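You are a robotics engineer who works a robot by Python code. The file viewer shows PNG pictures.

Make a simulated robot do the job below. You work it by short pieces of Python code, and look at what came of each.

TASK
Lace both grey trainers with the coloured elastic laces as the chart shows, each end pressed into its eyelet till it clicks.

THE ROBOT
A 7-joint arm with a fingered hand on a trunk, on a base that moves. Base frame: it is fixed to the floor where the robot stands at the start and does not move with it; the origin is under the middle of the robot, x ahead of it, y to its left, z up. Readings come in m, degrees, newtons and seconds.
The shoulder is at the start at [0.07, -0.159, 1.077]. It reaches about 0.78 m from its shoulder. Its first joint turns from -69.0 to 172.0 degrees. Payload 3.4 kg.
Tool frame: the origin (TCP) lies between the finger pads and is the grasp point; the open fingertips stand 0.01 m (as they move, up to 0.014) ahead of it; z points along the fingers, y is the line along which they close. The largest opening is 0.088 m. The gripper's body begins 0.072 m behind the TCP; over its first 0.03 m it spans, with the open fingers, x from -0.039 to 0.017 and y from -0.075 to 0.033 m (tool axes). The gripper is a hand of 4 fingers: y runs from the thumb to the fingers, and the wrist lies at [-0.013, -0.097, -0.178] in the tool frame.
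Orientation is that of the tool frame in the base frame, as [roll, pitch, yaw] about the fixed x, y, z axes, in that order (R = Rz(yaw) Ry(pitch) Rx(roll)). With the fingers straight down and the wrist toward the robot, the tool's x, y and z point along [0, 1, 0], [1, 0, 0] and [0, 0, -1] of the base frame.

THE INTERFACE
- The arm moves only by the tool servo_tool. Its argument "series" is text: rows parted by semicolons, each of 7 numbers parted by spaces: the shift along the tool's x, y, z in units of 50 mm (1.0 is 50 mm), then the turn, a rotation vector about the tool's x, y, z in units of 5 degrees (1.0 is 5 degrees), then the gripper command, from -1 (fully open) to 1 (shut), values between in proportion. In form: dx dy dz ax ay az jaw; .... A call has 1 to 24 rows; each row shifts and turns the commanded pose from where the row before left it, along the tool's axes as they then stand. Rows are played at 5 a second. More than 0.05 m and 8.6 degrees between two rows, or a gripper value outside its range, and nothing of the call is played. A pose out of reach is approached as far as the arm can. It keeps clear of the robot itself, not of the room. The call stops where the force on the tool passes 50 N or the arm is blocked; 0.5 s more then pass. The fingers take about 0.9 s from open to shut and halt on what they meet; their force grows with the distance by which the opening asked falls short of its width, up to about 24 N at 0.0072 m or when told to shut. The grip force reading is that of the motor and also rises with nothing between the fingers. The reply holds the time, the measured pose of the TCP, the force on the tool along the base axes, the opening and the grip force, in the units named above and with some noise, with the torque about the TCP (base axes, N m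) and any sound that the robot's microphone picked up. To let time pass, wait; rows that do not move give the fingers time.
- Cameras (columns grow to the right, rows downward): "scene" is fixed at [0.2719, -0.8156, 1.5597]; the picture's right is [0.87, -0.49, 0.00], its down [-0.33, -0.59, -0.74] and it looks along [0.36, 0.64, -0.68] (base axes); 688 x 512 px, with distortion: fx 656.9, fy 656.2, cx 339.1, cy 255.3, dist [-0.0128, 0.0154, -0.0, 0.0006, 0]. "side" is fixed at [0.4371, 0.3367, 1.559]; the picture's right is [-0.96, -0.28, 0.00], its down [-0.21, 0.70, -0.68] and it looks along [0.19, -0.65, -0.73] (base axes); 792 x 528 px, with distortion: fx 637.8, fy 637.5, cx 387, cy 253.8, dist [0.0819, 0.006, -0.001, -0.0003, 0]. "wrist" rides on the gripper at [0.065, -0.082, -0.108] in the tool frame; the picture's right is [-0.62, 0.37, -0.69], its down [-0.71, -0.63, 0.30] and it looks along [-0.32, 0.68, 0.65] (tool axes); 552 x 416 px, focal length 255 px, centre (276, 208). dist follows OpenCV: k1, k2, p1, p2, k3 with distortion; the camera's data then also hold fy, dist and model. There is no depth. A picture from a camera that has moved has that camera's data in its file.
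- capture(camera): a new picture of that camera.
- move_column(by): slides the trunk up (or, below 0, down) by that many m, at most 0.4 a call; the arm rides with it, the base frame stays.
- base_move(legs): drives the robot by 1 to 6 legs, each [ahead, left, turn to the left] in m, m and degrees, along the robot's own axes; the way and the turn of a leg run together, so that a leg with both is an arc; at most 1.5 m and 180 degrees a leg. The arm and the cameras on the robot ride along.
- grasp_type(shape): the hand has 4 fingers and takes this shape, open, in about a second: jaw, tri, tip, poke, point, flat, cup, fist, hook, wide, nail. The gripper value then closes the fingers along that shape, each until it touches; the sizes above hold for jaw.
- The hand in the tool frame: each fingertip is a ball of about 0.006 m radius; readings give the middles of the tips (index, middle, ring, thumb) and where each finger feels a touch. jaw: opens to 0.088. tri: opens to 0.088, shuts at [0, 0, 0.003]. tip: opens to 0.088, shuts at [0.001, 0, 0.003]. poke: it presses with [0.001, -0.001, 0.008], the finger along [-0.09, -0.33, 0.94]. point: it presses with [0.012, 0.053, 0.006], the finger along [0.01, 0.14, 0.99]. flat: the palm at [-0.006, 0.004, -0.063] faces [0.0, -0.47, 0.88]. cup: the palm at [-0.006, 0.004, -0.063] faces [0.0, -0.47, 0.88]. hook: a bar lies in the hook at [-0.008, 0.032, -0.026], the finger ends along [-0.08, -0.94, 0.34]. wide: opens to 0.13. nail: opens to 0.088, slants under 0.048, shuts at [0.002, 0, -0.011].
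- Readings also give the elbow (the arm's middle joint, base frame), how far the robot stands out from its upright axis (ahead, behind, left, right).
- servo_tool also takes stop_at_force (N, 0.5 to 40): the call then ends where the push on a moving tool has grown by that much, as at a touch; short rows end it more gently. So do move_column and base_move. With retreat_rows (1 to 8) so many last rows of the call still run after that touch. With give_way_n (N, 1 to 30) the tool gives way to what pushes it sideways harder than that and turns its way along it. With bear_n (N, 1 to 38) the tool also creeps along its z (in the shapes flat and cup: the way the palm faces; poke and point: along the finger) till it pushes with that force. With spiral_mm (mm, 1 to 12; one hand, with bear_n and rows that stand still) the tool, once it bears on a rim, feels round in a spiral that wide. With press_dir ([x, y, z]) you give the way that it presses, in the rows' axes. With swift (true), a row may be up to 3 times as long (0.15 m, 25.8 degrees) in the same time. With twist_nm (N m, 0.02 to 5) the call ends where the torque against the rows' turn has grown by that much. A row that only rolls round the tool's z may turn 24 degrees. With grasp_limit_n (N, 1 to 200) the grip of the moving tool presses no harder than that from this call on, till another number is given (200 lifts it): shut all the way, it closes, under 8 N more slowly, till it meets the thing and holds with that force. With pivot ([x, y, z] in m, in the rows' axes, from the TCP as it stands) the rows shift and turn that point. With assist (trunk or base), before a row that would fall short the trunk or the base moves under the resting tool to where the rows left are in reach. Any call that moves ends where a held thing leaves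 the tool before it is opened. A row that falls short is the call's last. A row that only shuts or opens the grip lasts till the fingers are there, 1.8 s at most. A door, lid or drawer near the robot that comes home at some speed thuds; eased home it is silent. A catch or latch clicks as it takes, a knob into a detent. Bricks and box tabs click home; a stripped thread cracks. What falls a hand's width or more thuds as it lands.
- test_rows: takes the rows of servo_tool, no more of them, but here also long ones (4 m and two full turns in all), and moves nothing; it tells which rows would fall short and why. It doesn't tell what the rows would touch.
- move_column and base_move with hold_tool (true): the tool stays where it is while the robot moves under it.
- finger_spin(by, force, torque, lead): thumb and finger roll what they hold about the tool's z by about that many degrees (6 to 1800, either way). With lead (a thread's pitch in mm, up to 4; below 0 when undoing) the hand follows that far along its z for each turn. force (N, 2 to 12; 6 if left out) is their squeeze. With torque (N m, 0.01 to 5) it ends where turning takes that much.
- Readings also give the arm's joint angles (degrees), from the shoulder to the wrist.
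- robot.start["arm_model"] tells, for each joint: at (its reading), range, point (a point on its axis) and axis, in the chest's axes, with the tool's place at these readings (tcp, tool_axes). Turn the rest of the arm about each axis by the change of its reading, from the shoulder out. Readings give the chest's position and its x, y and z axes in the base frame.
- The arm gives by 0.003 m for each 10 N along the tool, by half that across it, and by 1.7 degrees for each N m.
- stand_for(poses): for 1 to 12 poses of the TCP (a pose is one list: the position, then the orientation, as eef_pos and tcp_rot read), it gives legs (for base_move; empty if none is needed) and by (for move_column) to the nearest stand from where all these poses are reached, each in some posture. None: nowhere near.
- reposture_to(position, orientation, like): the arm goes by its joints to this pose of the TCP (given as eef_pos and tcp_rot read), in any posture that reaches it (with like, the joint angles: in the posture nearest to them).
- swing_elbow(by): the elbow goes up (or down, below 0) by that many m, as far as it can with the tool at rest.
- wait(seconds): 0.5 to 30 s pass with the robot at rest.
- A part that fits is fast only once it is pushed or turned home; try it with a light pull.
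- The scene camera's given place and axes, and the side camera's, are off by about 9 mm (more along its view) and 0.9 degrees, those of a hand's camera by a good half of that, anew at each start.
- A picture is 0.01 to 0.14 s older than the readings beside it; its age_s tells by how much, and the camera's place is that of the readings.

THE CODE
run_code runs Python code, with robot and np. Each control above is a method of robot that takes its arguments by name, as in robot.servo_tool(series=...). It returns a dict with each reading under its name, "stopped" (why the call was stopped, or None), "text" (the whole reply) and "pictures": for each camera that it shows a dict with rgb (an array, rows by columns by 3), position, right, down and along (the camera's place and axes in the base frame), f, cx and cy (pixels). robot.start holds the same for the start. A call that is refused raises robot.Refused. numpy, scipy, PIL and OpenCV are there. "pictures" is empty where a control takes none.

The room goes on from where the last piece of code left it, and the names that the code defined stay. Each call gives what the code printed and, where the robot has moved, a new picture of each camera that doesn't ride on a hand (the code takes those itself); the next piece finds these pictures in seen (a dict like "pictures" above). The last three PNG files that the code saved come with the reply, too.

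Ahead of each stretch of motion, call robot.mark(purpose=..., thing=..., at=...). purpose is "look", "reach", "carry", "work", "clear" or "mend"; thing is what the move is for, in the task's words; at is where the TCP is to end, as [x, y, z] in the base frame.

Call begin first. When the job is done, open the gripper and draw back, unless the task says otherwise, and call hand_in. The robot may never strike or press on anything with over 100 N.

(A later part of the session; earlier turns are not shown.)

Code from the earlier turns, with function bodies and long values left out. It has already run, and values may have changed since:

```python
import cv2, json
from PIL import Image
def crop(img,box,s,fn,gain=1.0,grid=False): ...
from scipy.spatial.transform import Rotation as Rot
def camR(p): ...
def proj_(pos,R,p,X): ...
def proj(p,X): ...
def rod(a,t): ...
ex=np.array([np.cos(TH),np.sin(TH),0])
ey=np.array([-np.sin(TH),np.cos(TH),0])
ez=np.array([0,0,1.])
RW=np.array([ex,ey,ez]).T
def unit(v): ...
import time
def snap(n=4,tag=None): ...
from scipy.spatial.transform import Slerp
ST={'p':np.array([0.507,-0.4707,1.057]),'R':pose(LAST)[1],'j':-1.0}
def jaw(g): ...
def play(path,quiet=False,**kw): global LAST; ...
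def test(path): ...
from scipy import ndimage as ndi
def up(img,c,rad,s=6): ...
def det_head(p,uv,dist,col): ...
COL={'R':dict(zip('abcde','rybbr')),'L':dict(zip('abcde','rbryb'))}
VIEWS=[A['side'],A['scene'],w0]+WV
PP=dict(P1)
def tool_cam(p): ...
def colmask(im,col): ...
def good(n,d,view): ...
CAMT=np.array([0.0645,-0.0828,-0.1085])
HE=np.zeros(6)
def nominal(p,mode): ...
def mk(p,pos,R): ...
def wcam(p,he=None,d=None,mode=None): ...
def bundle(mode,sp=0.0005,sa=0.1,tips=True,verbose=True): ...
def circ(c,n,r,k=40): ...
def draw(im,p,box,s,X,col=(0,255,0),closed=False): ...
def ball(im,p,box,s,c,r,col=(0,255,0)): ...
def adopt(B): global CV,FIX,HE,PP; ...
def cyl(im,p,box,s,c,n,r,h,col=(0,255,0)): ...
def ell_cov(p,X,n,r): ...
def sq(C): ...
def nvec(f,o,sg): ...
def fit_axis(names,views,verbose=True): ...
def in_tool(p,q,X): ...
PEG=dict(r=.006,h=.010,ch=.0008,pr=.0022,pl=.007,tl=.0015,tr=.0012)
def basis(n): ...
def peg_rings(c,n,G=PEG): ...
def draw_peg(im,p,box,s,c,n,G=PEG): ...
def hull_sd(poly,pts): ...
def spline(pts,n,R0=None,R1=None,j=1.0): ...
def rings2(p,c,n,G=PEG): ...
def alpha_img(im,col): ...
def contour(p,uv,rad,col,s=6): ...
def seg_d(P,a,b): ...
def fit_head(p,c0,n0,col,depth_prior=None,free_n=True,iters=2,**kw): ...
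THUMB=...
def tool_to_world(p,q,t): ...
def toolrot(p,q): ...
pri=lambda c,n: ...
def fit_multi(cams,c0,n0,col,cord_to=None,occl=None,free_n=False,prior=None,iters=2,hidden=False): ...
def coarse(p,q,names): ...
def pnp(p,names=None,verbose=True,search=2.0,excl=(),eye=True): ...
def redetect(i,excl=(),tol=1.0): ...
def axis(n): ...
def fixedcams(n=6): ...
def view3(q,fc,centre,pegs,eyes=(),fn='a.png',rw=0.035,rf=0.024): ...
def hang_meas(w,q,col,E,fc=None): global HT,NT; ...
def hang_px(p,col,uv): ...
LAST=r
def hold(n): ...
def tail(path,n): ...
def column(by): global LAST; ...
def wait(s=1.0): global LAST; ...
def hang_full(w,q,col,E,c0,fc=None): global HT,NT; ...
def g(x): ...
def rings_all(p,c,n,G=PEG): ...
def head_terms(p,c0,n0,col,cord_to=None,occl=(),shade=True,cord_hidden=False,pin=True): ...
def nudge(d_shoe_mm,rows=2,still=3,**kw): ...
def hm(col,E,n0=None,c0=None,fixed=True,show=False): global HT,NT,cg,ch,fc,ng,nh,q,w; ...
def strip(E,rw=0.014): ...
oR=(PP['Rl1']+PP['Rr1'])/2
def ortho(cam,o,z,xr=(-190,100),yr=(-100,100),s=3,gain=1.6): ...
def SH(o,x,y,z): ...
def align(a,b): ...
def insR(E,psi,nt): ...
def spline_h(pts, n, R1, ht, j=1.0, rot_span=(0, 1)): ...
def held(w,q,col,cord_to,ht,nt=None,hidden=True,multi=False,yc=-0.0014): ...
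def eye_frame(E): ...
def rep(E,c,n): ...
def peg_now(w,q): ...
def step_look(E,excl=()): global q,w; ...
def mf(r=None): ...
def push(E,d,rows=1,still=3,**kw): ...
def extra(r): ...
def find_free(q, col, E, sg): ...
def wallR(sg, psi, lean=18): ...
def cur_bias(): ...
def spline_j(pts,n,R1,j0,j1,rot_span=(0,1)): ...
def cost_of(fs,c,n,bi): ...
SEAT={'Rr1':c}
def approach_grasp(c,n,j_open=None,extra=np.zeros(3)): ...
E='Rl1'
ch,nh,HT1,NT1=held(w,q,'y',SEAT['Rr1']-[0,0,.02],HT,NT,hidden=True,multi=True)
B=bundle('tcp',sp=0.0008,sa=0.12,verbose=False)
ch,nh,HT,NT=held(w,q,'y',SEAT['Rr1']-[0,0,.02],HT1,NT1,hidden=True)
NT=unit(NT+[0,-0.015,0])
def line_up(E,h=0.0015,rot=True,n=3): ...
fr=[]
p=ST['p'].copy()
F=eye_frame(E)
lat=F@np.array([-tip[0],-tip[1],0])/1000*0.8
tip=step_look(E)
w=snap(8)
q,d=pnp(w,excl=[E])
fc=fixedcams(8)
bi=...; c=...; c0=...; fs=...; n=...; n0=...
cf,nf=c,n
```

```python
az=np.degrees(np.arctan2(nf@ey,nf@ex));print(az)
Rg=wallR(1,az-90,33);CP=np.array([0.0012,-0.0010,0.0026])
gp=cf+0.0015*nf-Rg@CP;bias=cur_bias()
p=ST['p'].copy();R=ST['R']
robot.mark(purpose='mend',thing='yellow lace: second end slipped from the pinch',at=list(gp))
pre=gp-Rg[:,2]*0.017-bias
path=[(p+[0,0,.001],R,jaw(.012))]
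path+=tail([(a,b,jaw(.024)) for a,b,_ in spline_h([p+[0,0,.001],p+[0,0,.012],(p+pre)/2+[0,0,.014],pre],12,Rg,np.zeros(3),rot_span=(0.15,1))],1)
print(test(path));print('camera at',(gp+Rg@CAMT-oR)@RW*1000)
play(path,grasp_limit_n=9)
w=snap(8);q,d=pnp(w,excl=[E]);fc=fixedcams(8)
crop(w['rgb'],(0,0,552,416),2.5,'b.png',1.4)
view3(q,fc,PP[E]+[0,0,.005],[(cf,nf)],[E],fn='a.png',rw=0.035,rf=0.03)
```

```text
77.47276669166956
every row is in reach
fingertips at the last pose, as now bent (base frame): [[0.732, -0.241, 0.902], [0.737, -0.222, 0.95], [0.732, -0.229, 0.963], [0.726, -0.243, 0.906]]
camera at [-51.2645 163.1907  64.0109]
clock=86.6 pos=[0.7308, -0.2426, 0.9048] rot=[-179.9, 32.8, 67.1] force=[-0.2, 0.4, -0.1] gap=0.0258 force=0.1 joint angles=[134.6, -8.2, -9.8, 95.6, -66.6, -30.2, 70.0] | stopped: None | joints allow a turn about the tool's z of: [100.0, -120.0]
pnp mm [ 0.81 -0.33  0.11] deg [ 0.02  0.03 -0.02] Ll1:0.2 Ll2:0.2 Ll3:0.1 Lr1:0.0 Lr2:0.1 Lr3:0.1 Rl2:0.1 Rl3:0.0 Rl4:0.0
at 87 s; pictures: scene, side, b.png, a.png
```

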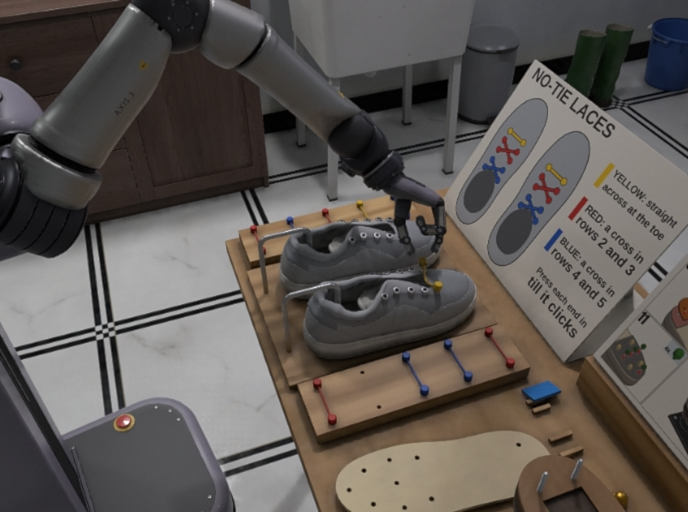

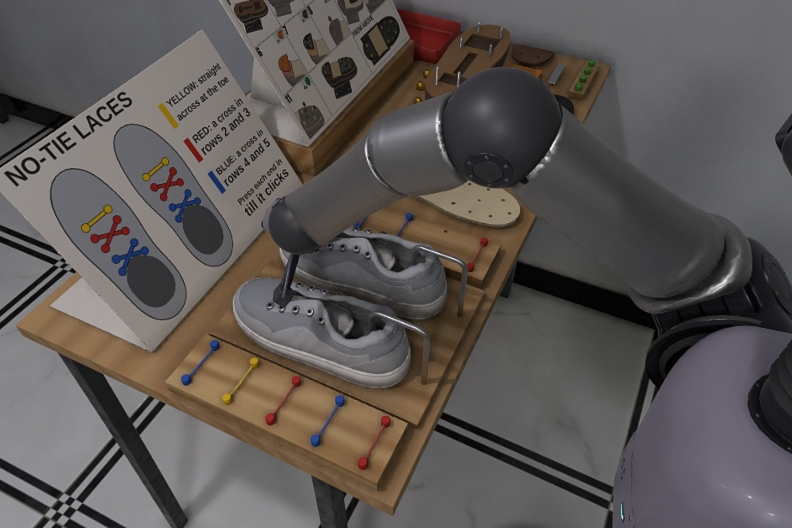

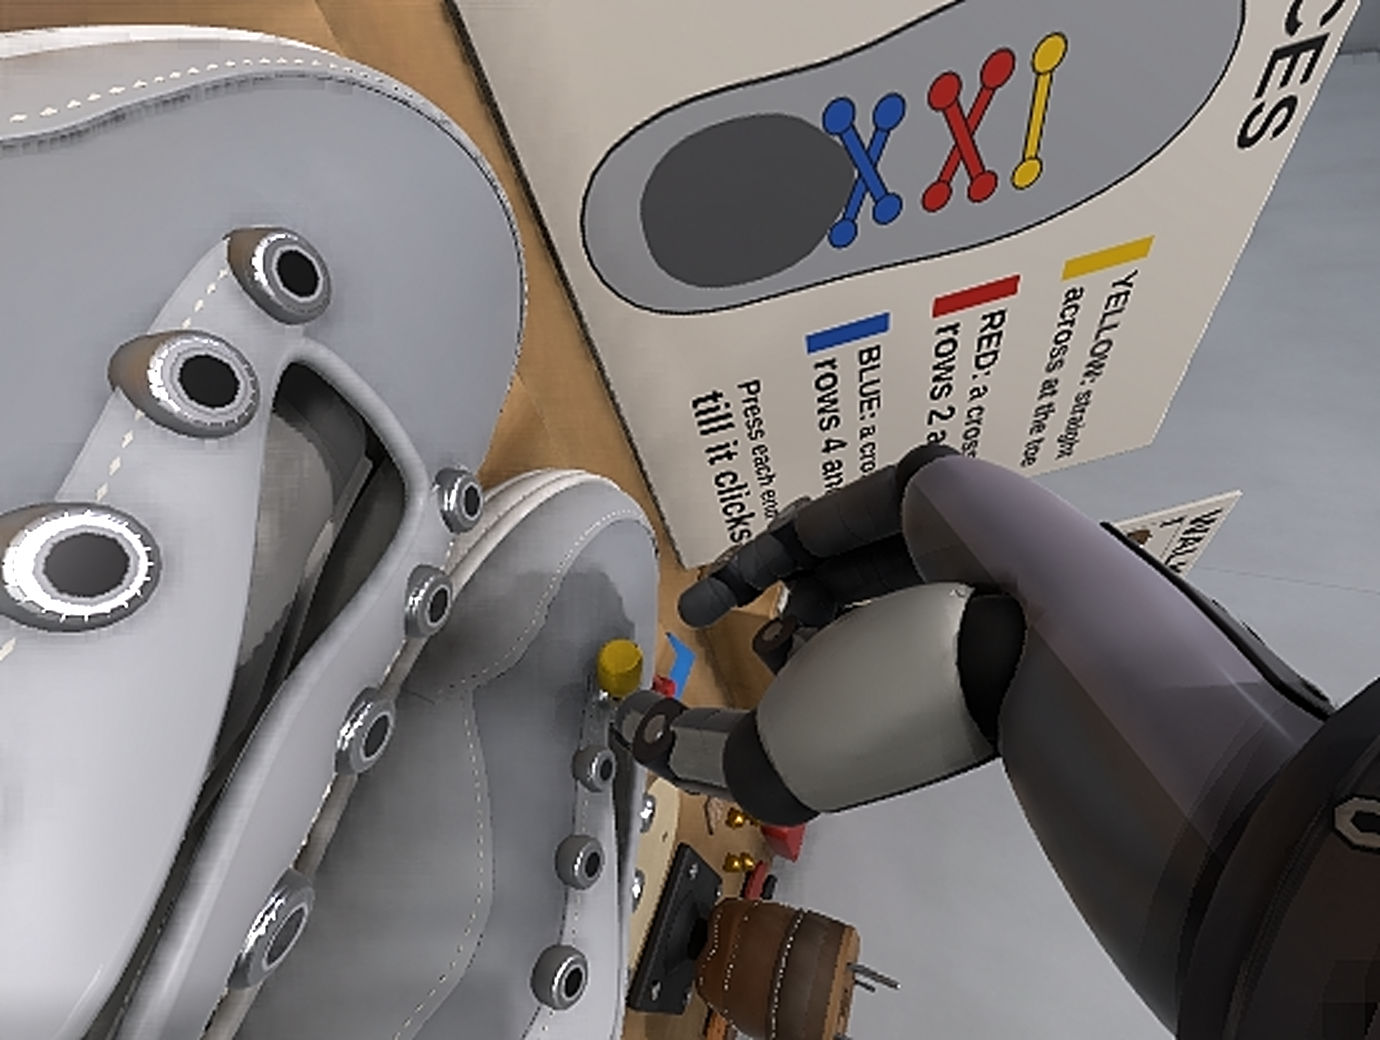

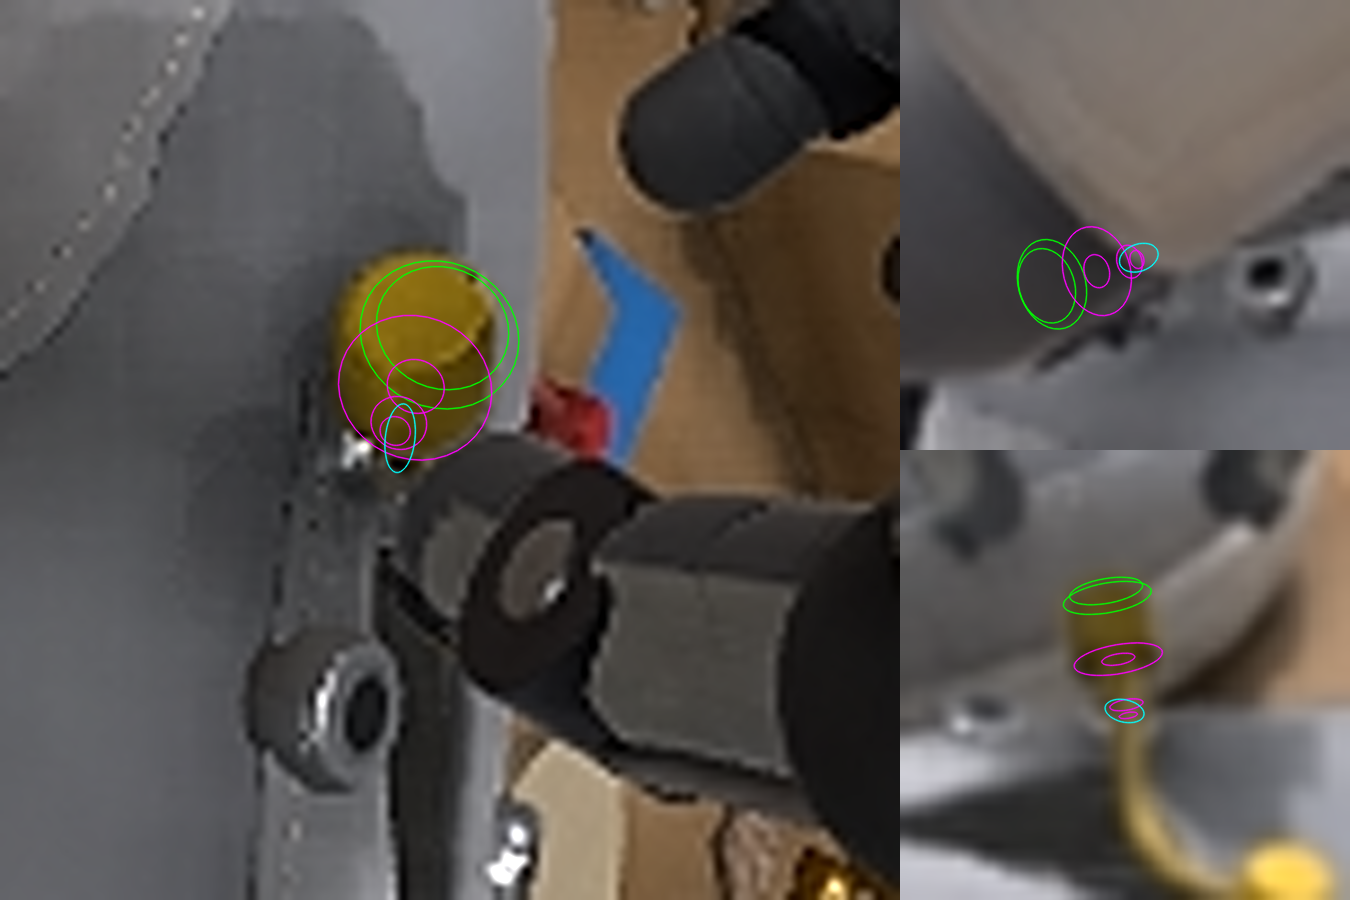

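```python
c,n,bi,fs=fit_multi([q,fc[1]],cf,unit(nf-[0,0,.1]),'y',free_n=True,iters=3,occl=[THUMB+[-3,11]])
print((c-PP[E])@RW*1000,n@RW,'tip',(c-n*.013-PP[E])@RW*1000,cost_of(fs,c,n,bi),np.linalg.norm(c-SEAT['Rr1']))
view3(q,fc,PP[E]+[0,0,.005],[(c,n)],[E],fn='b.png',rw=0.022,rf=0.022)
cf,nf=c,n
```

```text
[ 3.0714 11.4089  3.5538] [0.2094 0.9366 0.281 ] tip [ 0.3491 -0.7666 -0.0996] [152, 5] 0.05673975515547461
at 87 s; pictures: b.png
```

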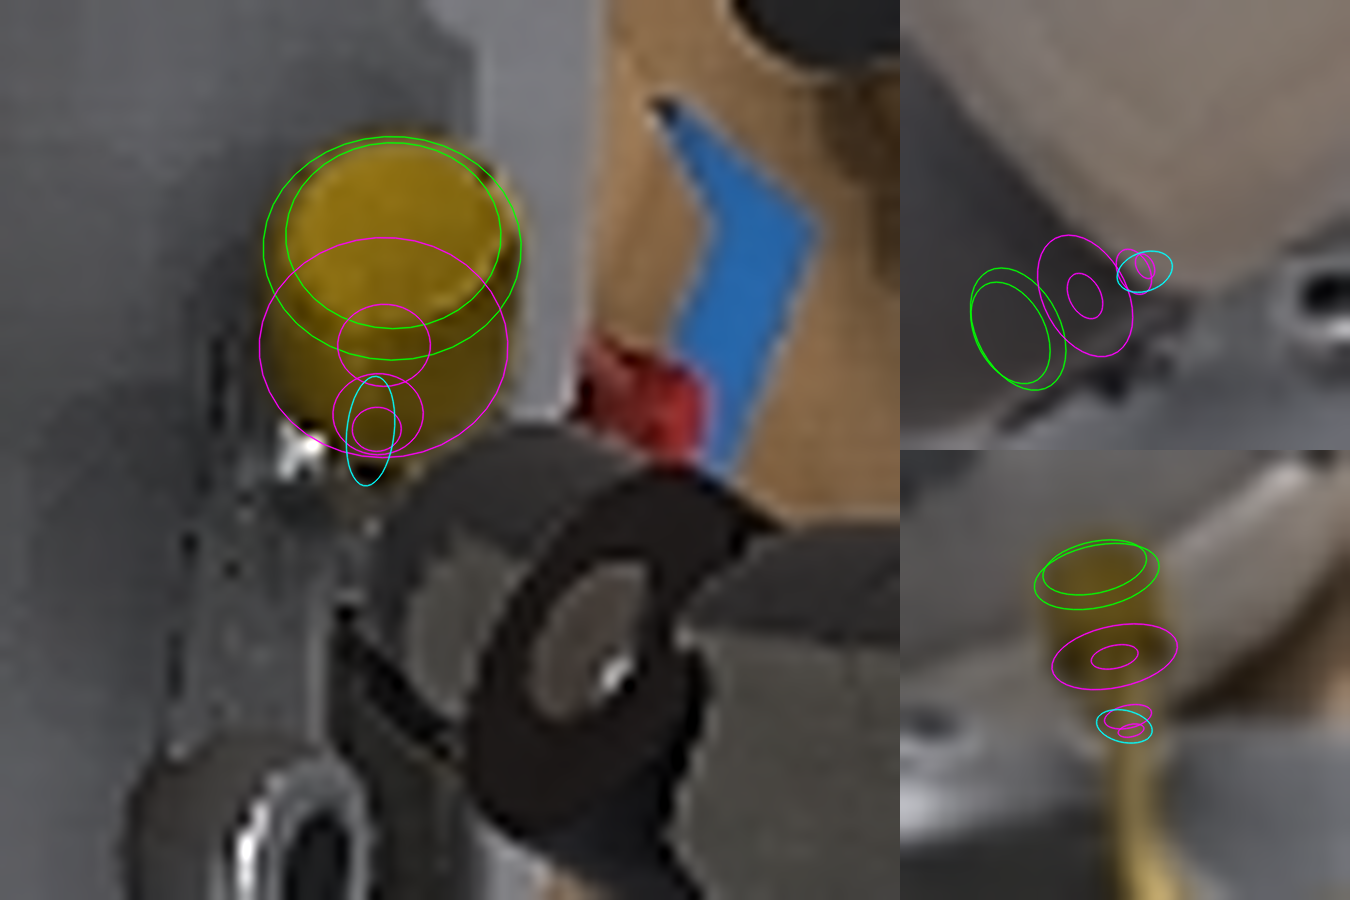

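```python
CP=np.array([0.0010,-0.0010,0.0028])
path=approach_grasp(cf-0.001*nf,nf);play(tail(path,1))
w=snap(4);q,d=pnp(w,excl=[E],verbose=False);e=in_tool(w,q,cf+.001*nf)-CP;print('off',e*1000)
p=ST['p']+toolrot(w,q)@e*(0.8 if np.linalg.norm(e)>0.0007 else 0);R=ST['R']
play([(p,R,ST['j'])]*(1 if np.linalg.norm(e)>0.0007 else 0)+[(p,R,1.0)]*3,grasp_limit_n=9)
w=snap(8);q,d=pnp(w,excl=[E]);fc=fixedcams(8);print(LAST['fingertips'])
HT=in_tool(w,q,cf);NT=toolrot(w,q).T@nf;print(HT*1000,NT)
ch,nh,HT1,NT1=held(w,q,'y',SEAT['Rr1']-[0,0,.02],HT,NT,hidden=True,multi=True)
view3(q,fc,ch,[(ch,nh)],[E],fn='a.png',rw=0.022,rf=0.03)
```

```text
to go (tool) [ 1.1 -0.3 18.4]
clock=88.0 pos=[0.7269, -0.2496, 0.8903] rot=[180.0, 32.8, 67.1] force=[0.2, -0.7, -0.1] gap=0.0258 force=0.1 joint angles=[132.2, -9.4, -12.2, 96.3, -68.3, -27.2, 73.6] | stopped: None | joints allow a turn about the tool's z of: [110.0, -130.0]
off [-0.2338  0.4788  0.4307]
clock=89.8 pos=[0.7268, -0.2496, 0.8903] rot=[180.0, 32.8, 67.1] force=[0.2, -0.3, -0.2] gap=0.0096 force=9.1 joint angles=[132.2, -9.4, -12.2, 96.3, -68.3, -27.2, 73.6] | stopped: None | mean force: [0.02, 0.03, 0.14] / touch: [[0.0007, 0.005, 0.0027], -, -, [0.0008, -0.0069, 0.0031]] / joints allow a turn about the tool's z of: [110.0, -130.0]
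pnp mm [ 0.55 -0.79 -1.45] deg [-0.05  0.07 -0.11] Ll1:0.1 Ll2:0.2 Ll3:0.1 Lr1:0.0 Lr2:0.1 Rl2:0.0 Rl3:0.1 Rl4:0.1
[[0.0011, 0.0078, 0.003], [-0.0065, -0.003, -0.0461], [-0.0211, -0.0059, -0.0507], [-0.0004, -0.0114, 0.0018]]
[-0.0388 -0.3683  3.7873] [ 0.6535 -0.0033 -0.757 ]
    [ 0.8 -1.   4.5] [43.1 -6.8] 55.1
    [ 0.8 -0.9  4.6] [42.8 -7.5] 54.7
    [ 1.2 -1.4  4.2] [36.7  3.3] 70.0
at 90 s; pictures: scene, side, a.png
```

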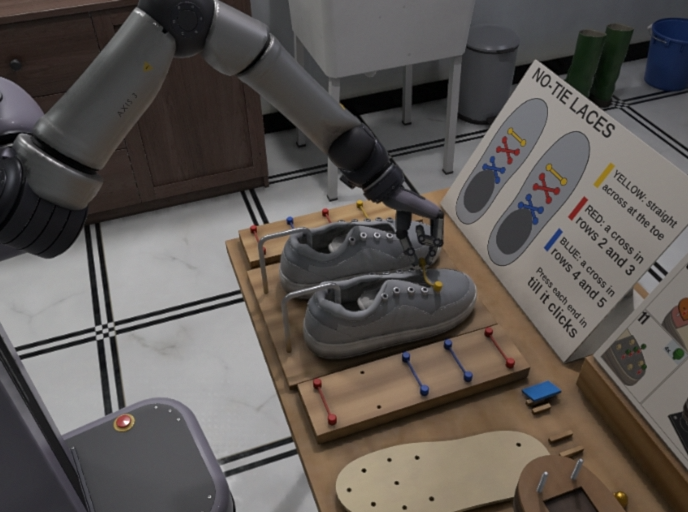

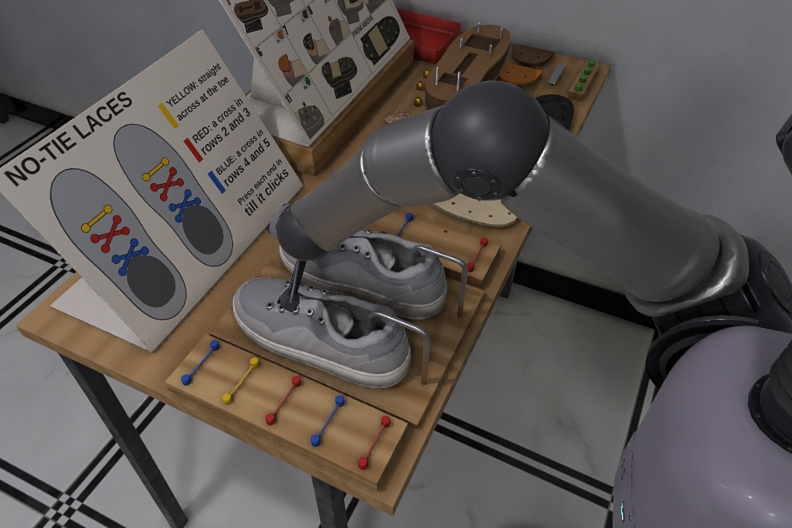

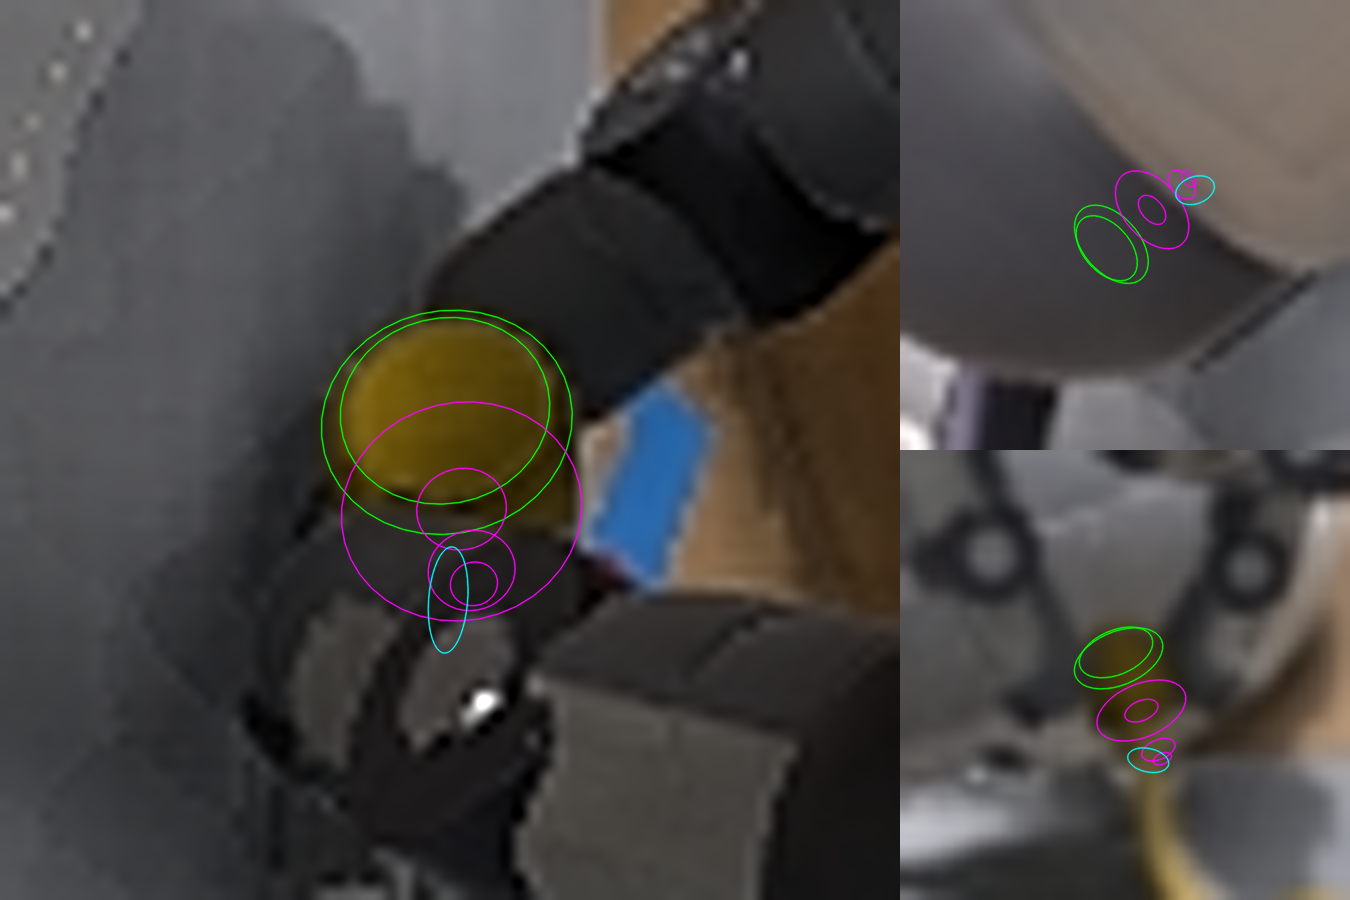

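```python
HT=np.array([.0008,-.0011,.0044]);NT=unit([0.71,-0.03,-0.70])
bias=cur_bias();Ra=insR(E,-40,NT);Ri=rod(Ra[:,1],np.radians(-10))@Ra
print('lean',np.degrees(np.arcsin(-Ri[:,2]@RW))[:2],'peg vs axis',np.degrees(np.arccos((Ri@NT)@axis(E))), (Ri@NT)@RW,axis(E)@RW)
c0=tool_to_world(w,q,HT);goal=PP[E]+axis(E)*0.006+Ri@NT*0.013
pts=[c0,c0+[0,0,.008],(c0+goal)/2+[0,0,.012],goal]
path=tail(spline_h([p_-bias for p_ in pts],16,Ri,HT,rot_span=(0.15,1)),1);print(test(path))
print([np.round((p_+R_@(HT-NT*.013)+bias-PP[E])@RW*1000).tolist() for p_,R_,_ in path[::2]])
```

```text
lean [-12.3376 -23.4117] peg vs axis 9.995464853379652 [0.261  0.2099 0.9423] [0.156  0.0775 0.9847]
every row is in reach
fingertips at the last pose, as now bent (base frame): [[0.731, -0.268, 0.901], [0.705, -0.281, 0.942], [0.691, -0.288, 0.941], [0.718, -0.254, 0.904]]
[[0.0, -1.0, 0.0], [0.0, -0.0, 2.0], [-0.0, -0.0, 5.0], [-1.0, 0.0, 8.0], [-1.0, 1.0, 12.0], [-1.0, 1.0, 12.0], [0.0, 1.0, 9.0], [1.0, 0.0, 6.0], [1.0, 0.0, 6.0]]
at 90 s; pictures: scene, side
```

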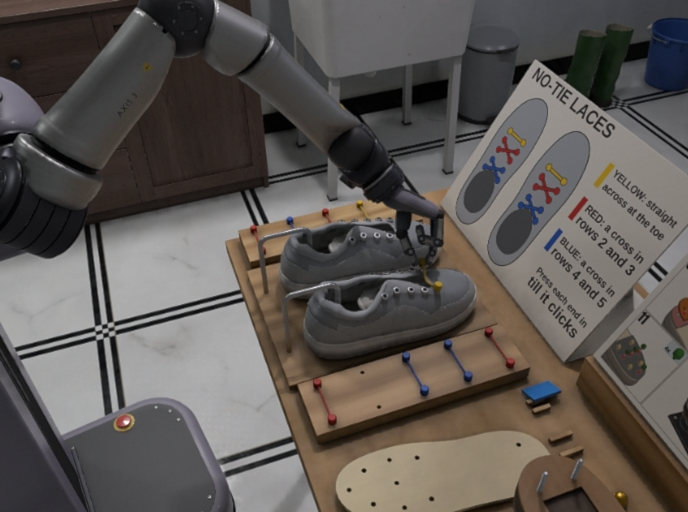

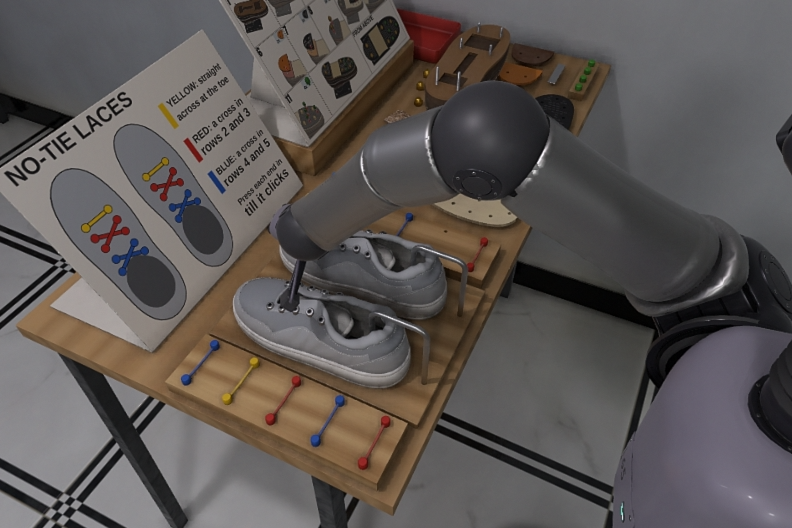

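```python
play(path)
w=snap(8);q,d=pnp(w,excl=[E]);fc=fixedcams(8)
ch,nh,HT1,NT1=held(w,q,'y',SEAT['Rr1']-[0,0,.02],HT,NT,hidden=True,multi=True);rep(E,ch,nh)
view3(q,fc,ch,[(ch,nh)],[E],fn='a.png',rw=0.022,rf=0.03)
```

```text
clock=93.5 pos=[0.7247, -0.2632, 0.9045] rot=[-173.2, -26.1, 37.1] force=[0.5, -0.3, -0.6] gap=0.0096 force=9.5 joint angles=[144.2, 12.5, -18.9, 107.4, -52.6, 6.7, 92.2] | stopped: None | touch: [[0.0025, 0.004, 0.0032], -, -, [0.0011, -0.0067, 0.0026]] / joints allow a turn about the tool's z of: [150.0, -360.0]
pnp mm [-0.18 -0.47  0.45] deg [0.12 0.15 0.02] Lr1:0.1 Lr2:0.0 Lr3:0.1 Rl2:0.1 Rl3:0.0 Rl4:0.1 Rr3:0.1 Rr4:0.0 Rr5:0.1 hRcl:0.2
    [ 0.4 -1.2  4.3] [44.7 -3.8] 20.5
    [ 0.4 -1.2  4.3] [44.7 -3.8] 20.5
    [ 0.4 -1.2  4.3] [44.7 -3.8] 20.6
Rl1 tip (eyelet axes) [-1.36 -2.02  7.26] tilt [ 8.5 13.4] centre [ 0.6  1.  19.8]
at 93 s; pictures: scene, side, a.png
```

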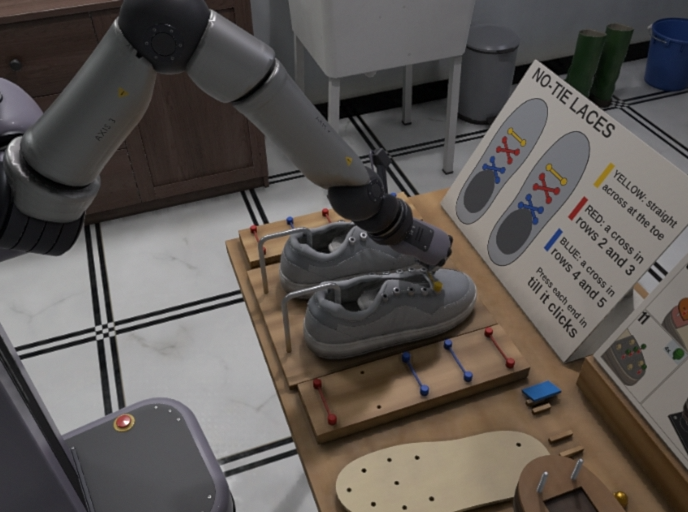

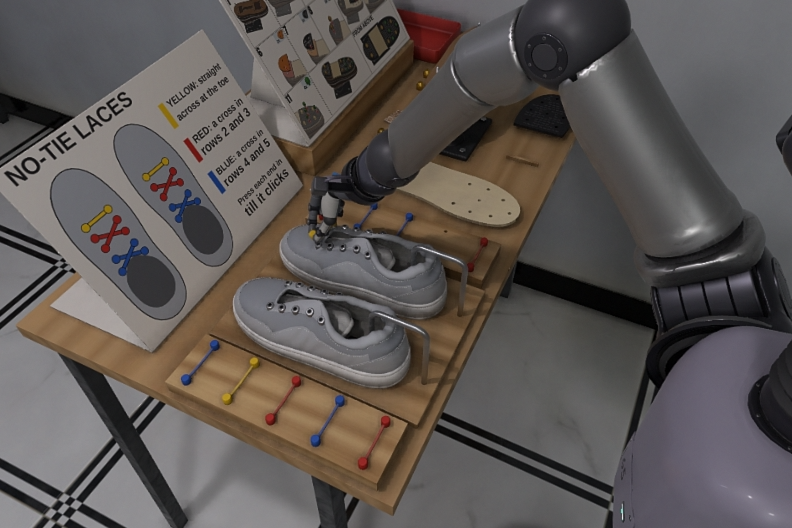

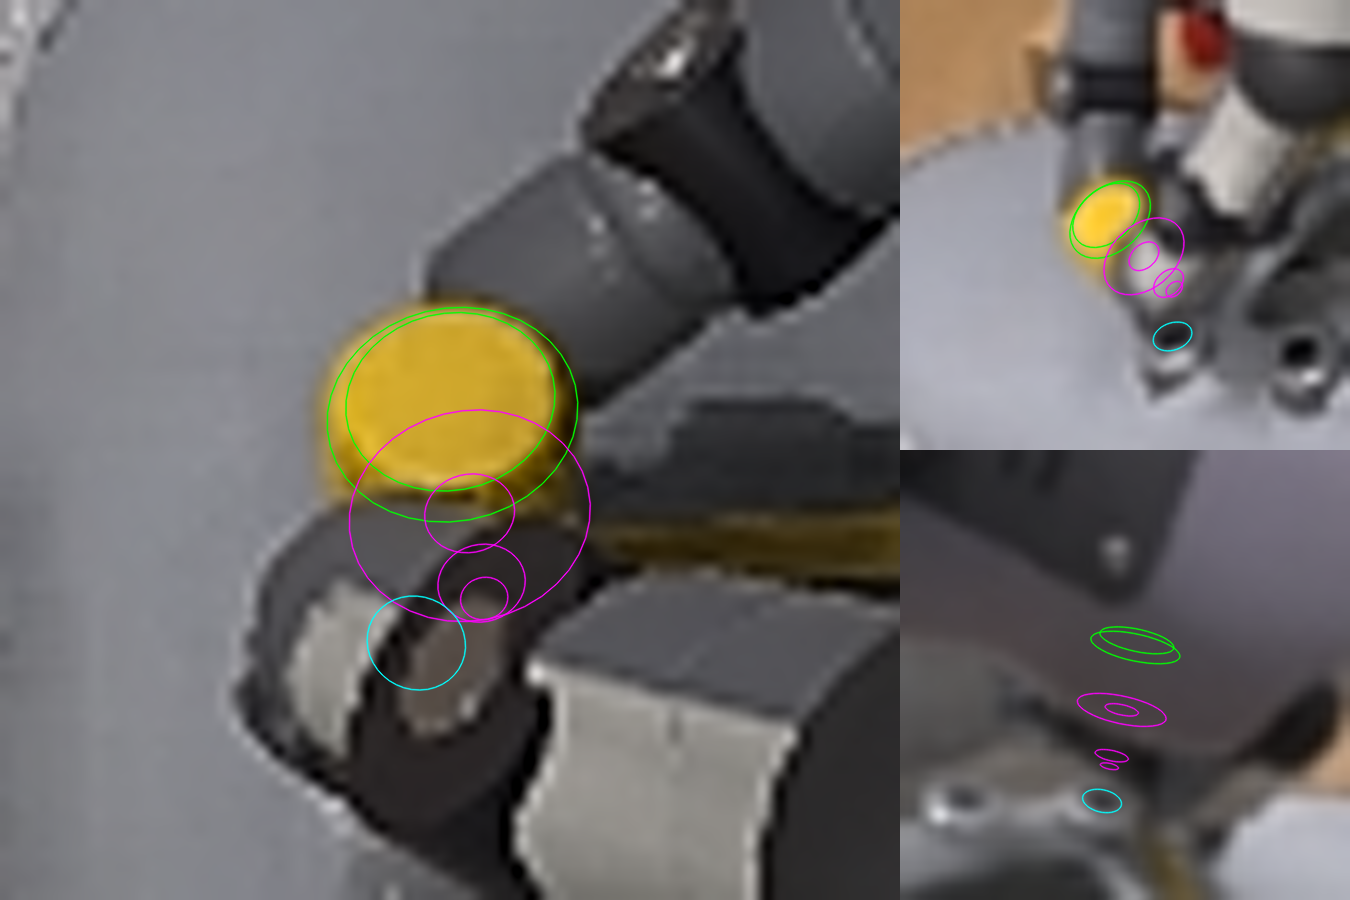

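```python
box=(245,240,283,272);s=36
im=crop(w['rgb'],box,s,None,1.7)
pts,pix=contour(q,proj(q,ch)[0],26,'y')
for u in pts: cv2.circle(im,tuple(np.round((u-box[:2])*s).astype(int)),2,(255,255,255),-1)
cv2.polylines(im,[np.round((THUMB-box[:2])*s).astype(np.int32)],True,(0,255,255),1)
Image.fromarray(im).save('a.png')
```

```text
at 93 s; pictures: a.png
```

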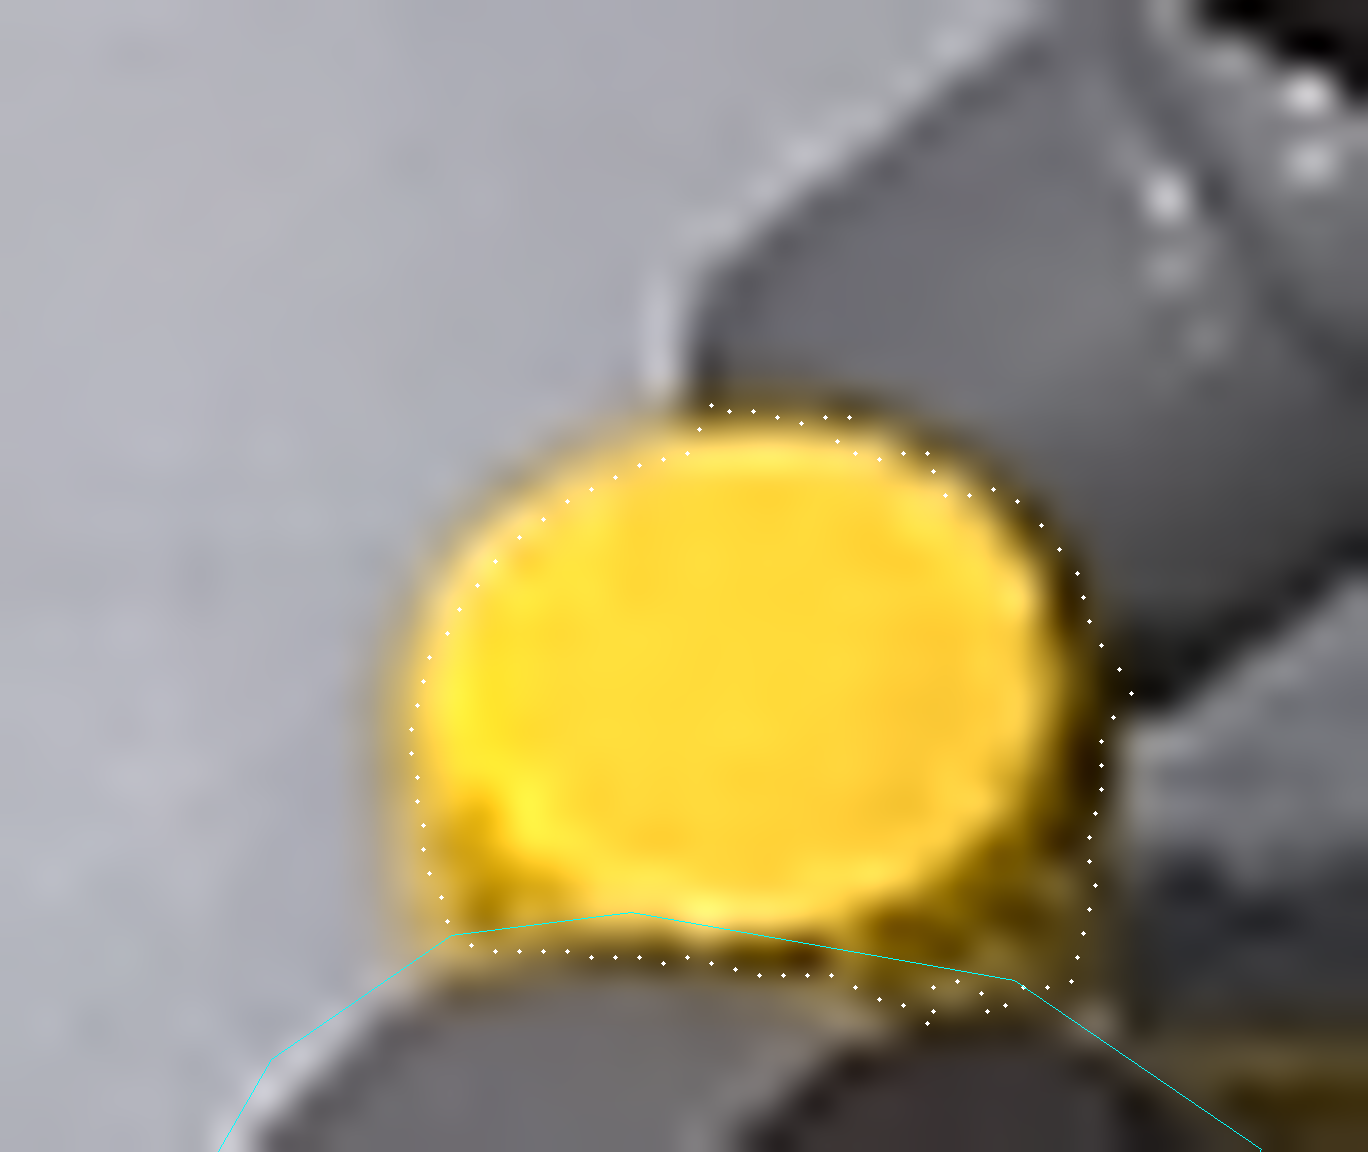

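```python
from scipy.optimize import minimize
_T2=np.linspace(0,2*np.pi,48,endpoint=False);_CS2=np.c_[np.cos(_T2),np.sin(_T2)]
def edge_model(p,c,n,pin=False,G=PEG):
    # image points, normals, weights and kinds (0 outline, 1 inner) of the head's visible edges
    n=unit(n);v=unit(p['position']-c);a=unit(v-n*(v@n));b=np.cross(n,a);h=G['h']/2;r=G['r'];ca=v@n;sa=v@a
    X=[];T=[];Wt=[];K=[]
    def arc(z,rad,t0,t1,k,wt,kind):
        t=np.linspace(t0,t1,k);U=np.outer(np.cos(t),a)+np.outer(np.sin(t),b);X.append(c+n*z+U*rad);T.append(-np.outer(np.sin(t),a)+np.outer(np.cos(t),b));Wt.append(np.full(k,wt));K.append(np.full(k,kind))
    arc(-h,r,-np.pi/2,np.pi/2,18,1,0)
    for s in (-1,1):
        z=np.linspace(-h+.0005,h-G['ch']-.0005,9);X.append(c+np.outer(z,n)+s*r*b);T.append(np.tile(n,(9,1)));Wt.append(np.full(9,1.3*sa));K.append(np.zeros(9))
    arc(h-G['ch'],r,np.pi/2,1.5*np.pi,18,1,0)
    if ca>0.1:
        arc(h,r-G['ch'],-0.62*np.pi,0.62*np.pi,20,0.8,1);arc(h-G['ch'],r,-0.42*np.pi,0.42*np.pi,14,0.5,1)
    X=np.concatenate(X);T=np.concatenate(T)
    if '_R' not in p or p.get('_key')!=tuple(p['along']): p['_R']=camR(p);p['_key']=tuple(p['along'])
    u=proj_(np.array(p['position']),p['_R'],p,np.r_[X,X+T*1e-4]);m=len(X);t=u[m:]-u[:m];t/=np.linalg.norm(t,axis=1)[:,None]+1e-12
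    return u[:m],np.c_[t[:,1],-t[:,0]],np.concatenate(Wt),np.concatenate(K)
def edge_scorer(p,c0,n0,col,occl=(),cords=(),cord_hidden=True):
    uv=proj(p,c0)[0];k=p['f']/((c0-p['position'])@camR(p))[2];s=4;rad=int(k*0.013+4)
    im,x0,y0=up(p['rgb'],uv,rad,s);Y=np.log(im@[.299,.587,.114]+14)
    R_,G_,B_=im[...,0],im[...,1],im[...,2];Cc={'y':(R_+G_)/2-B_,'r':R_-(G_+B_)/2,'b':B_-(R_+G_)/2}[col]
    u,nn,wt,kind=edge_model(p,c0,n0)
    Cc=Cc/max(np.percentile(Cc,93),15)
    gr=[[ndi.gaussian_filter(Z,sg*s,order=o)*s for o in ((0,1),(1,0))] for Z,sg in ((Y,0.4),(Cc,0.5))]
    def ok(u):
        m=np.ones(len(u))
        for poly in occl: m*=hull_sd(poly,u)>0.6
        for ct in cords:
            dd=seg_d(u,uv,proj(p,ct)[0])>k*0.0018+0.7
            m*=np.where(kind==1,dd|cord_hidden,dd)
        return m
    m=ok(u);L=len(u)
    def f(c,n):
        u,nn,wt,kind=edge_model(p,c,n)
        if len(u)!=L: return 0.0
        co=[(u[:,1]-y0)*s-.5,(u[:,0]-x0)*s-.5];g=[]
        for gx,gy in gr: g.append(ndi.map_coordinates(gx,co,order=1,mode='nearest')*nn[:,0]+ndi.map_coordinates(gy,co,order=1,mode='nearest')*nn[:,1])
        e=np.sqrt(np.abs(g[0])+0.02)+np.where(kind==0,0.7*np.sqrt(np.abs(g[1])+0.02),0)
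        return float((e*wt*m).sum())
    return f
def fit_edges(cams,c0,n0,col,prior,occl=(),cords=(),cord_hidden=True,starts=((0,0),(6,0),(-6,0),(0,6),(0,-6)),nsig=15,verbose=False,wts=None):
    a,b,n0=basis(n0);res=[]
    fs=[edge_scorer(p,c0,n0,col,occl if 'dist' not in p else (),cords,cord_hidden) for p in cams];wts=wts or [1 if 'dist' not in p else 0.5 for p in cams]
    def un(x): return c0+x[:3]*0.0004,unit(n0+np.radians(x[3]*4)*a+np.radians(x[4]*4)*b)
    def g(x):
        c,n=un(x);return -sum(w_*f(c,n) for f,w_ in zip(fs,wts))+0.5*np.sum(np.square(prior(c,n)))+0.5*((x[3]*4)**2+(x[4]*4)**2)/nsig**2
    for st in starts:
        x0=np.array([0,0,0,st[0]/4,st[1]/4]);s=minimize(g,x0,method='Nelder-Mead',options=dict(initial_simplex=np.vstack([x0,x0+np.eye(5)]),xatol=0.05,fatol=0.01,maxfev=500));res.append((s.fun,*un(s.x)))
    res.sort(key=lambda r:r[0])
    if verbose:
        for r_ in res: print('   ',round(r_[0],2),np.round((r_[1]-c0)*1000,2),np.round(np.degrees(np.arcsin(r_[2]@RW))[:2],1))
    return res[0][1],res[0][2],res
t=time.time()
for vi,n_ in [(5,'hRbl'),(5,'hRar'),(5,'hRcl'),(5,'hRcr'),(5,'hRdl'),(4,'hRbl'),(4,'hRbr'),(4,'hRar'),(4,'hRcr'),(7,'hRel'),(8,'hRel'),(8,'hRdl')]:
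    oth=n_[:3]+('r' if n_[3]=='l' else 'l');c0=PP[n_];v=unit(c0-CV[vi]['position'])
    c,n,res_=fit_edges([CV[vi]],c0,unit(ez+.05*ex-.04*ey),COL['R'][n_[2]],lambda c,n:[(c-c0)@v/0.0003],cords=[PP[oth]-[0,0,.008]])
    print(vi,n_,np.round((c-c0)*1000,2),np.round(np.degrees(n[:2]),1),[round(r_[0],1) for r_ in res_])
print(time.time()-t)
```

```text
5 hRbl [-0.01 -0.08  0.04] [1.9 0.4] [np.float64(-47.6), np.float64(-47.6), np.float64(-47.6), np.float64(-47.5), np.float64(-46.0)]
5 hRar [ 0.13 -0.22  0.01] [ 1.1 -1.8] [np.float64(-45.4), np.float64(-45.4), np.float64(-45.4), np.float64(-45.4), np.float64(-45.4)]
code66:22: RuntimeWarning: invalid value encountered in log
  im,x0,y0=up(p['rgb'],uv,rad,s);Y=np.log(im@[.299,.587,.114]+14)
5 hRcl [-0.09 -0.02 -0.11] [1.2 0.6] [np.float64(-84.2), np.float64(-84.1), np.float64(-84.1), np.float64(-84.1), np.float64(-84.1)]
5 hRcr [-0.11 -0.22  0.06] [ 0.8 -0.8] [np.float64(-75.6), np.float64(-75.6), np.float64(-75.6), np.float64(-75.6), np.float64(-75.6)]
5 hRdl [-0.1  -0.02 -0.17] [-0.4  0.4] [np.float64(-89.4), np.float64(-89.4), np.float64(-89.4), np.float64(-89.4), np.float64(-89.4)]
4 hRbl [-0.07  0.21 -0.04] [-0.1  1.4] [np.float64(-46.2), np.float64(-46.2), np.float64(-46.2), np.float64(-46.2), np.float64(-46.2)]
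4 hRbr [-0.04  0.18 -0.1 ] [ 3.5 -0.5] [np.float64(-45.0), np.float64(-45.0), np.float64(-45.0), np.float64(-45.0), np.float64(-44.9)]
4 hRar [ 0.07  0.05 -0.03] [0.4 0.2] [np.float64(-47.0), np.float64(-47.0), np.float64(-47.0), np.float64(-46.9), np.float64(-46.9)]
4 hRcr [-0.02 -0.11  0.02] [  9.4 -11.5] [np.float64(-67.5), np.float64(-67.5), np.float64(-67.5), np.float64(-66.6), np.float64(-66.6)]
7 hRel [0.28 0.04 0.12] [ 5.1 -7.9] [np.float64(-56.5), np.float64(-56.5), np.float64(-56.5), np.float64(-56.5), np.float64(-56.5)]
8 hRel [ 0.18 -0.01  0.1 ] [ 3.9 -2.4] [np.float64(-59.4), np.float64(-59.3), np.float64(-59.3), np.float64(-59.3), np.float64(-59.1)]
8 hRdl [ 0.05  0.07 -0.05] [ 0.4 -1.6] [np.float64(-53.1), np.float64(-53.1), np.float64(-53.1), np.float64(-53.1), np.float64(-52.4)]
7.95555567741394
at 93 s; pictures: none, as the robot has not moved
```

```python
_up=up
def up(img,c,rad,s=6):
    im,x0,y0=_up(img,c,rad,s)
    return (None if im is None else np.maximum(im,0)),x0,y0
THUMB=THUMB+[0,0.8]
def held(w,q,col,cord_to,ht,nt=None,hidden=True,verbose=False,yc=-0.0013,fixed=(),nsig=12):
    Rt=toolrot(w,q);t0=tool_to_world(w,q,[0,0,0]);c0=t0+Rt@ht;nt=np.array([0,0,-1.]) if nt is None else nt
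    def pri(c,n):
        ct=Rt.T@(c-t0);return [(ct[1]-yc+(Rt.T@n)[1]*0.0015)/0.0003,*((ct-ht)/0.002)]
    c,n=c0,Rt@nt
    for it in range(2):
        c,n,res_=fit_edges([q]+list(fixed),c,n,col,pri,occl=[THUMB],cords=[] if cord_to is None else [cord_to],cord_hidden=hidden,nsig=nsig,starts=((0,0),(6,0),(-6,0),(0,6),(0,-6)) if it==0 else ((0,0),))
        if verbose and it==0:
            for r_ in res_: print('    ',round(r_[0],1),np.round(Rt.T@(r_[1]-t0)*1000,1),np.round(np.degrees(np.arcsin(Rt.T@r_[2]))[:2],1))
    print('held in tool',np.round(Rt.T@(c-t0)*1000,1),'tilt',np.round(np.degrees(np.arcsin(Rt.T@n))[:2],1))
    return c,n,Rt.T@(c-t0),Rt.T@n
for vi in (6,7,8): held(VIEWS[vi],CV[vi],'y',tool_to_world(VIEWS[vi],CV[vi],[.002,0,.06]) if vi<8 else SH(oR,0,-55,-33),np.array([.0024,-.0013,.0045]))
held(VIEWS[10],CV[10],'y',None,np.array([.0030,-.0013,.004]),unit([.31,0,-.95]))
ch,nh,HT1,NT1=held(w,q,'y',SEAT['Rr1']-[0,0,.02],HT,NT,verbose=True);rep(E,ch,nh)
view3(q,fc,ch,[(ch,nh)],[E],fn='a.png',rw=0.015,rf=0.02)
```

```text
held in tool [ 2.3 -1.5  5. ] tilt [-1.8  7.2]
held in tool [ 2.1 -1.4  4.8] tilt [-1.7  2.5]
held in tool [ 2.6 -1.4  4.8] tilt [-1.2  3.8]
held in tool [ 3.7 -1.4  3.9] tilt [18.4  5. ]
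     -35.6 [ 0.6 -1.3  4.9] [43.8  0.1]
     -35.6 [ 0.6 -1.3  4.9] [43.8  0.1]
     -35.4 [ 0.6 -1.3  4.9] [45.2  0.1]
     -35.2 [ 0.7 -1.3  5. ] [41.4  0.8]
     -35.1 [ 0.6 -1.3  4.8] [47.  -1.9]
held in tool [ 0.6 -1.3  5. ] tilt [43.9  0.2]
Rl1 tip (eyelet axes) [-0.76  0.38  6.49] tilt [7.1 5.1] centre [ 0.9  1.5 19.3]
at 93 s; pictures: a.png
```

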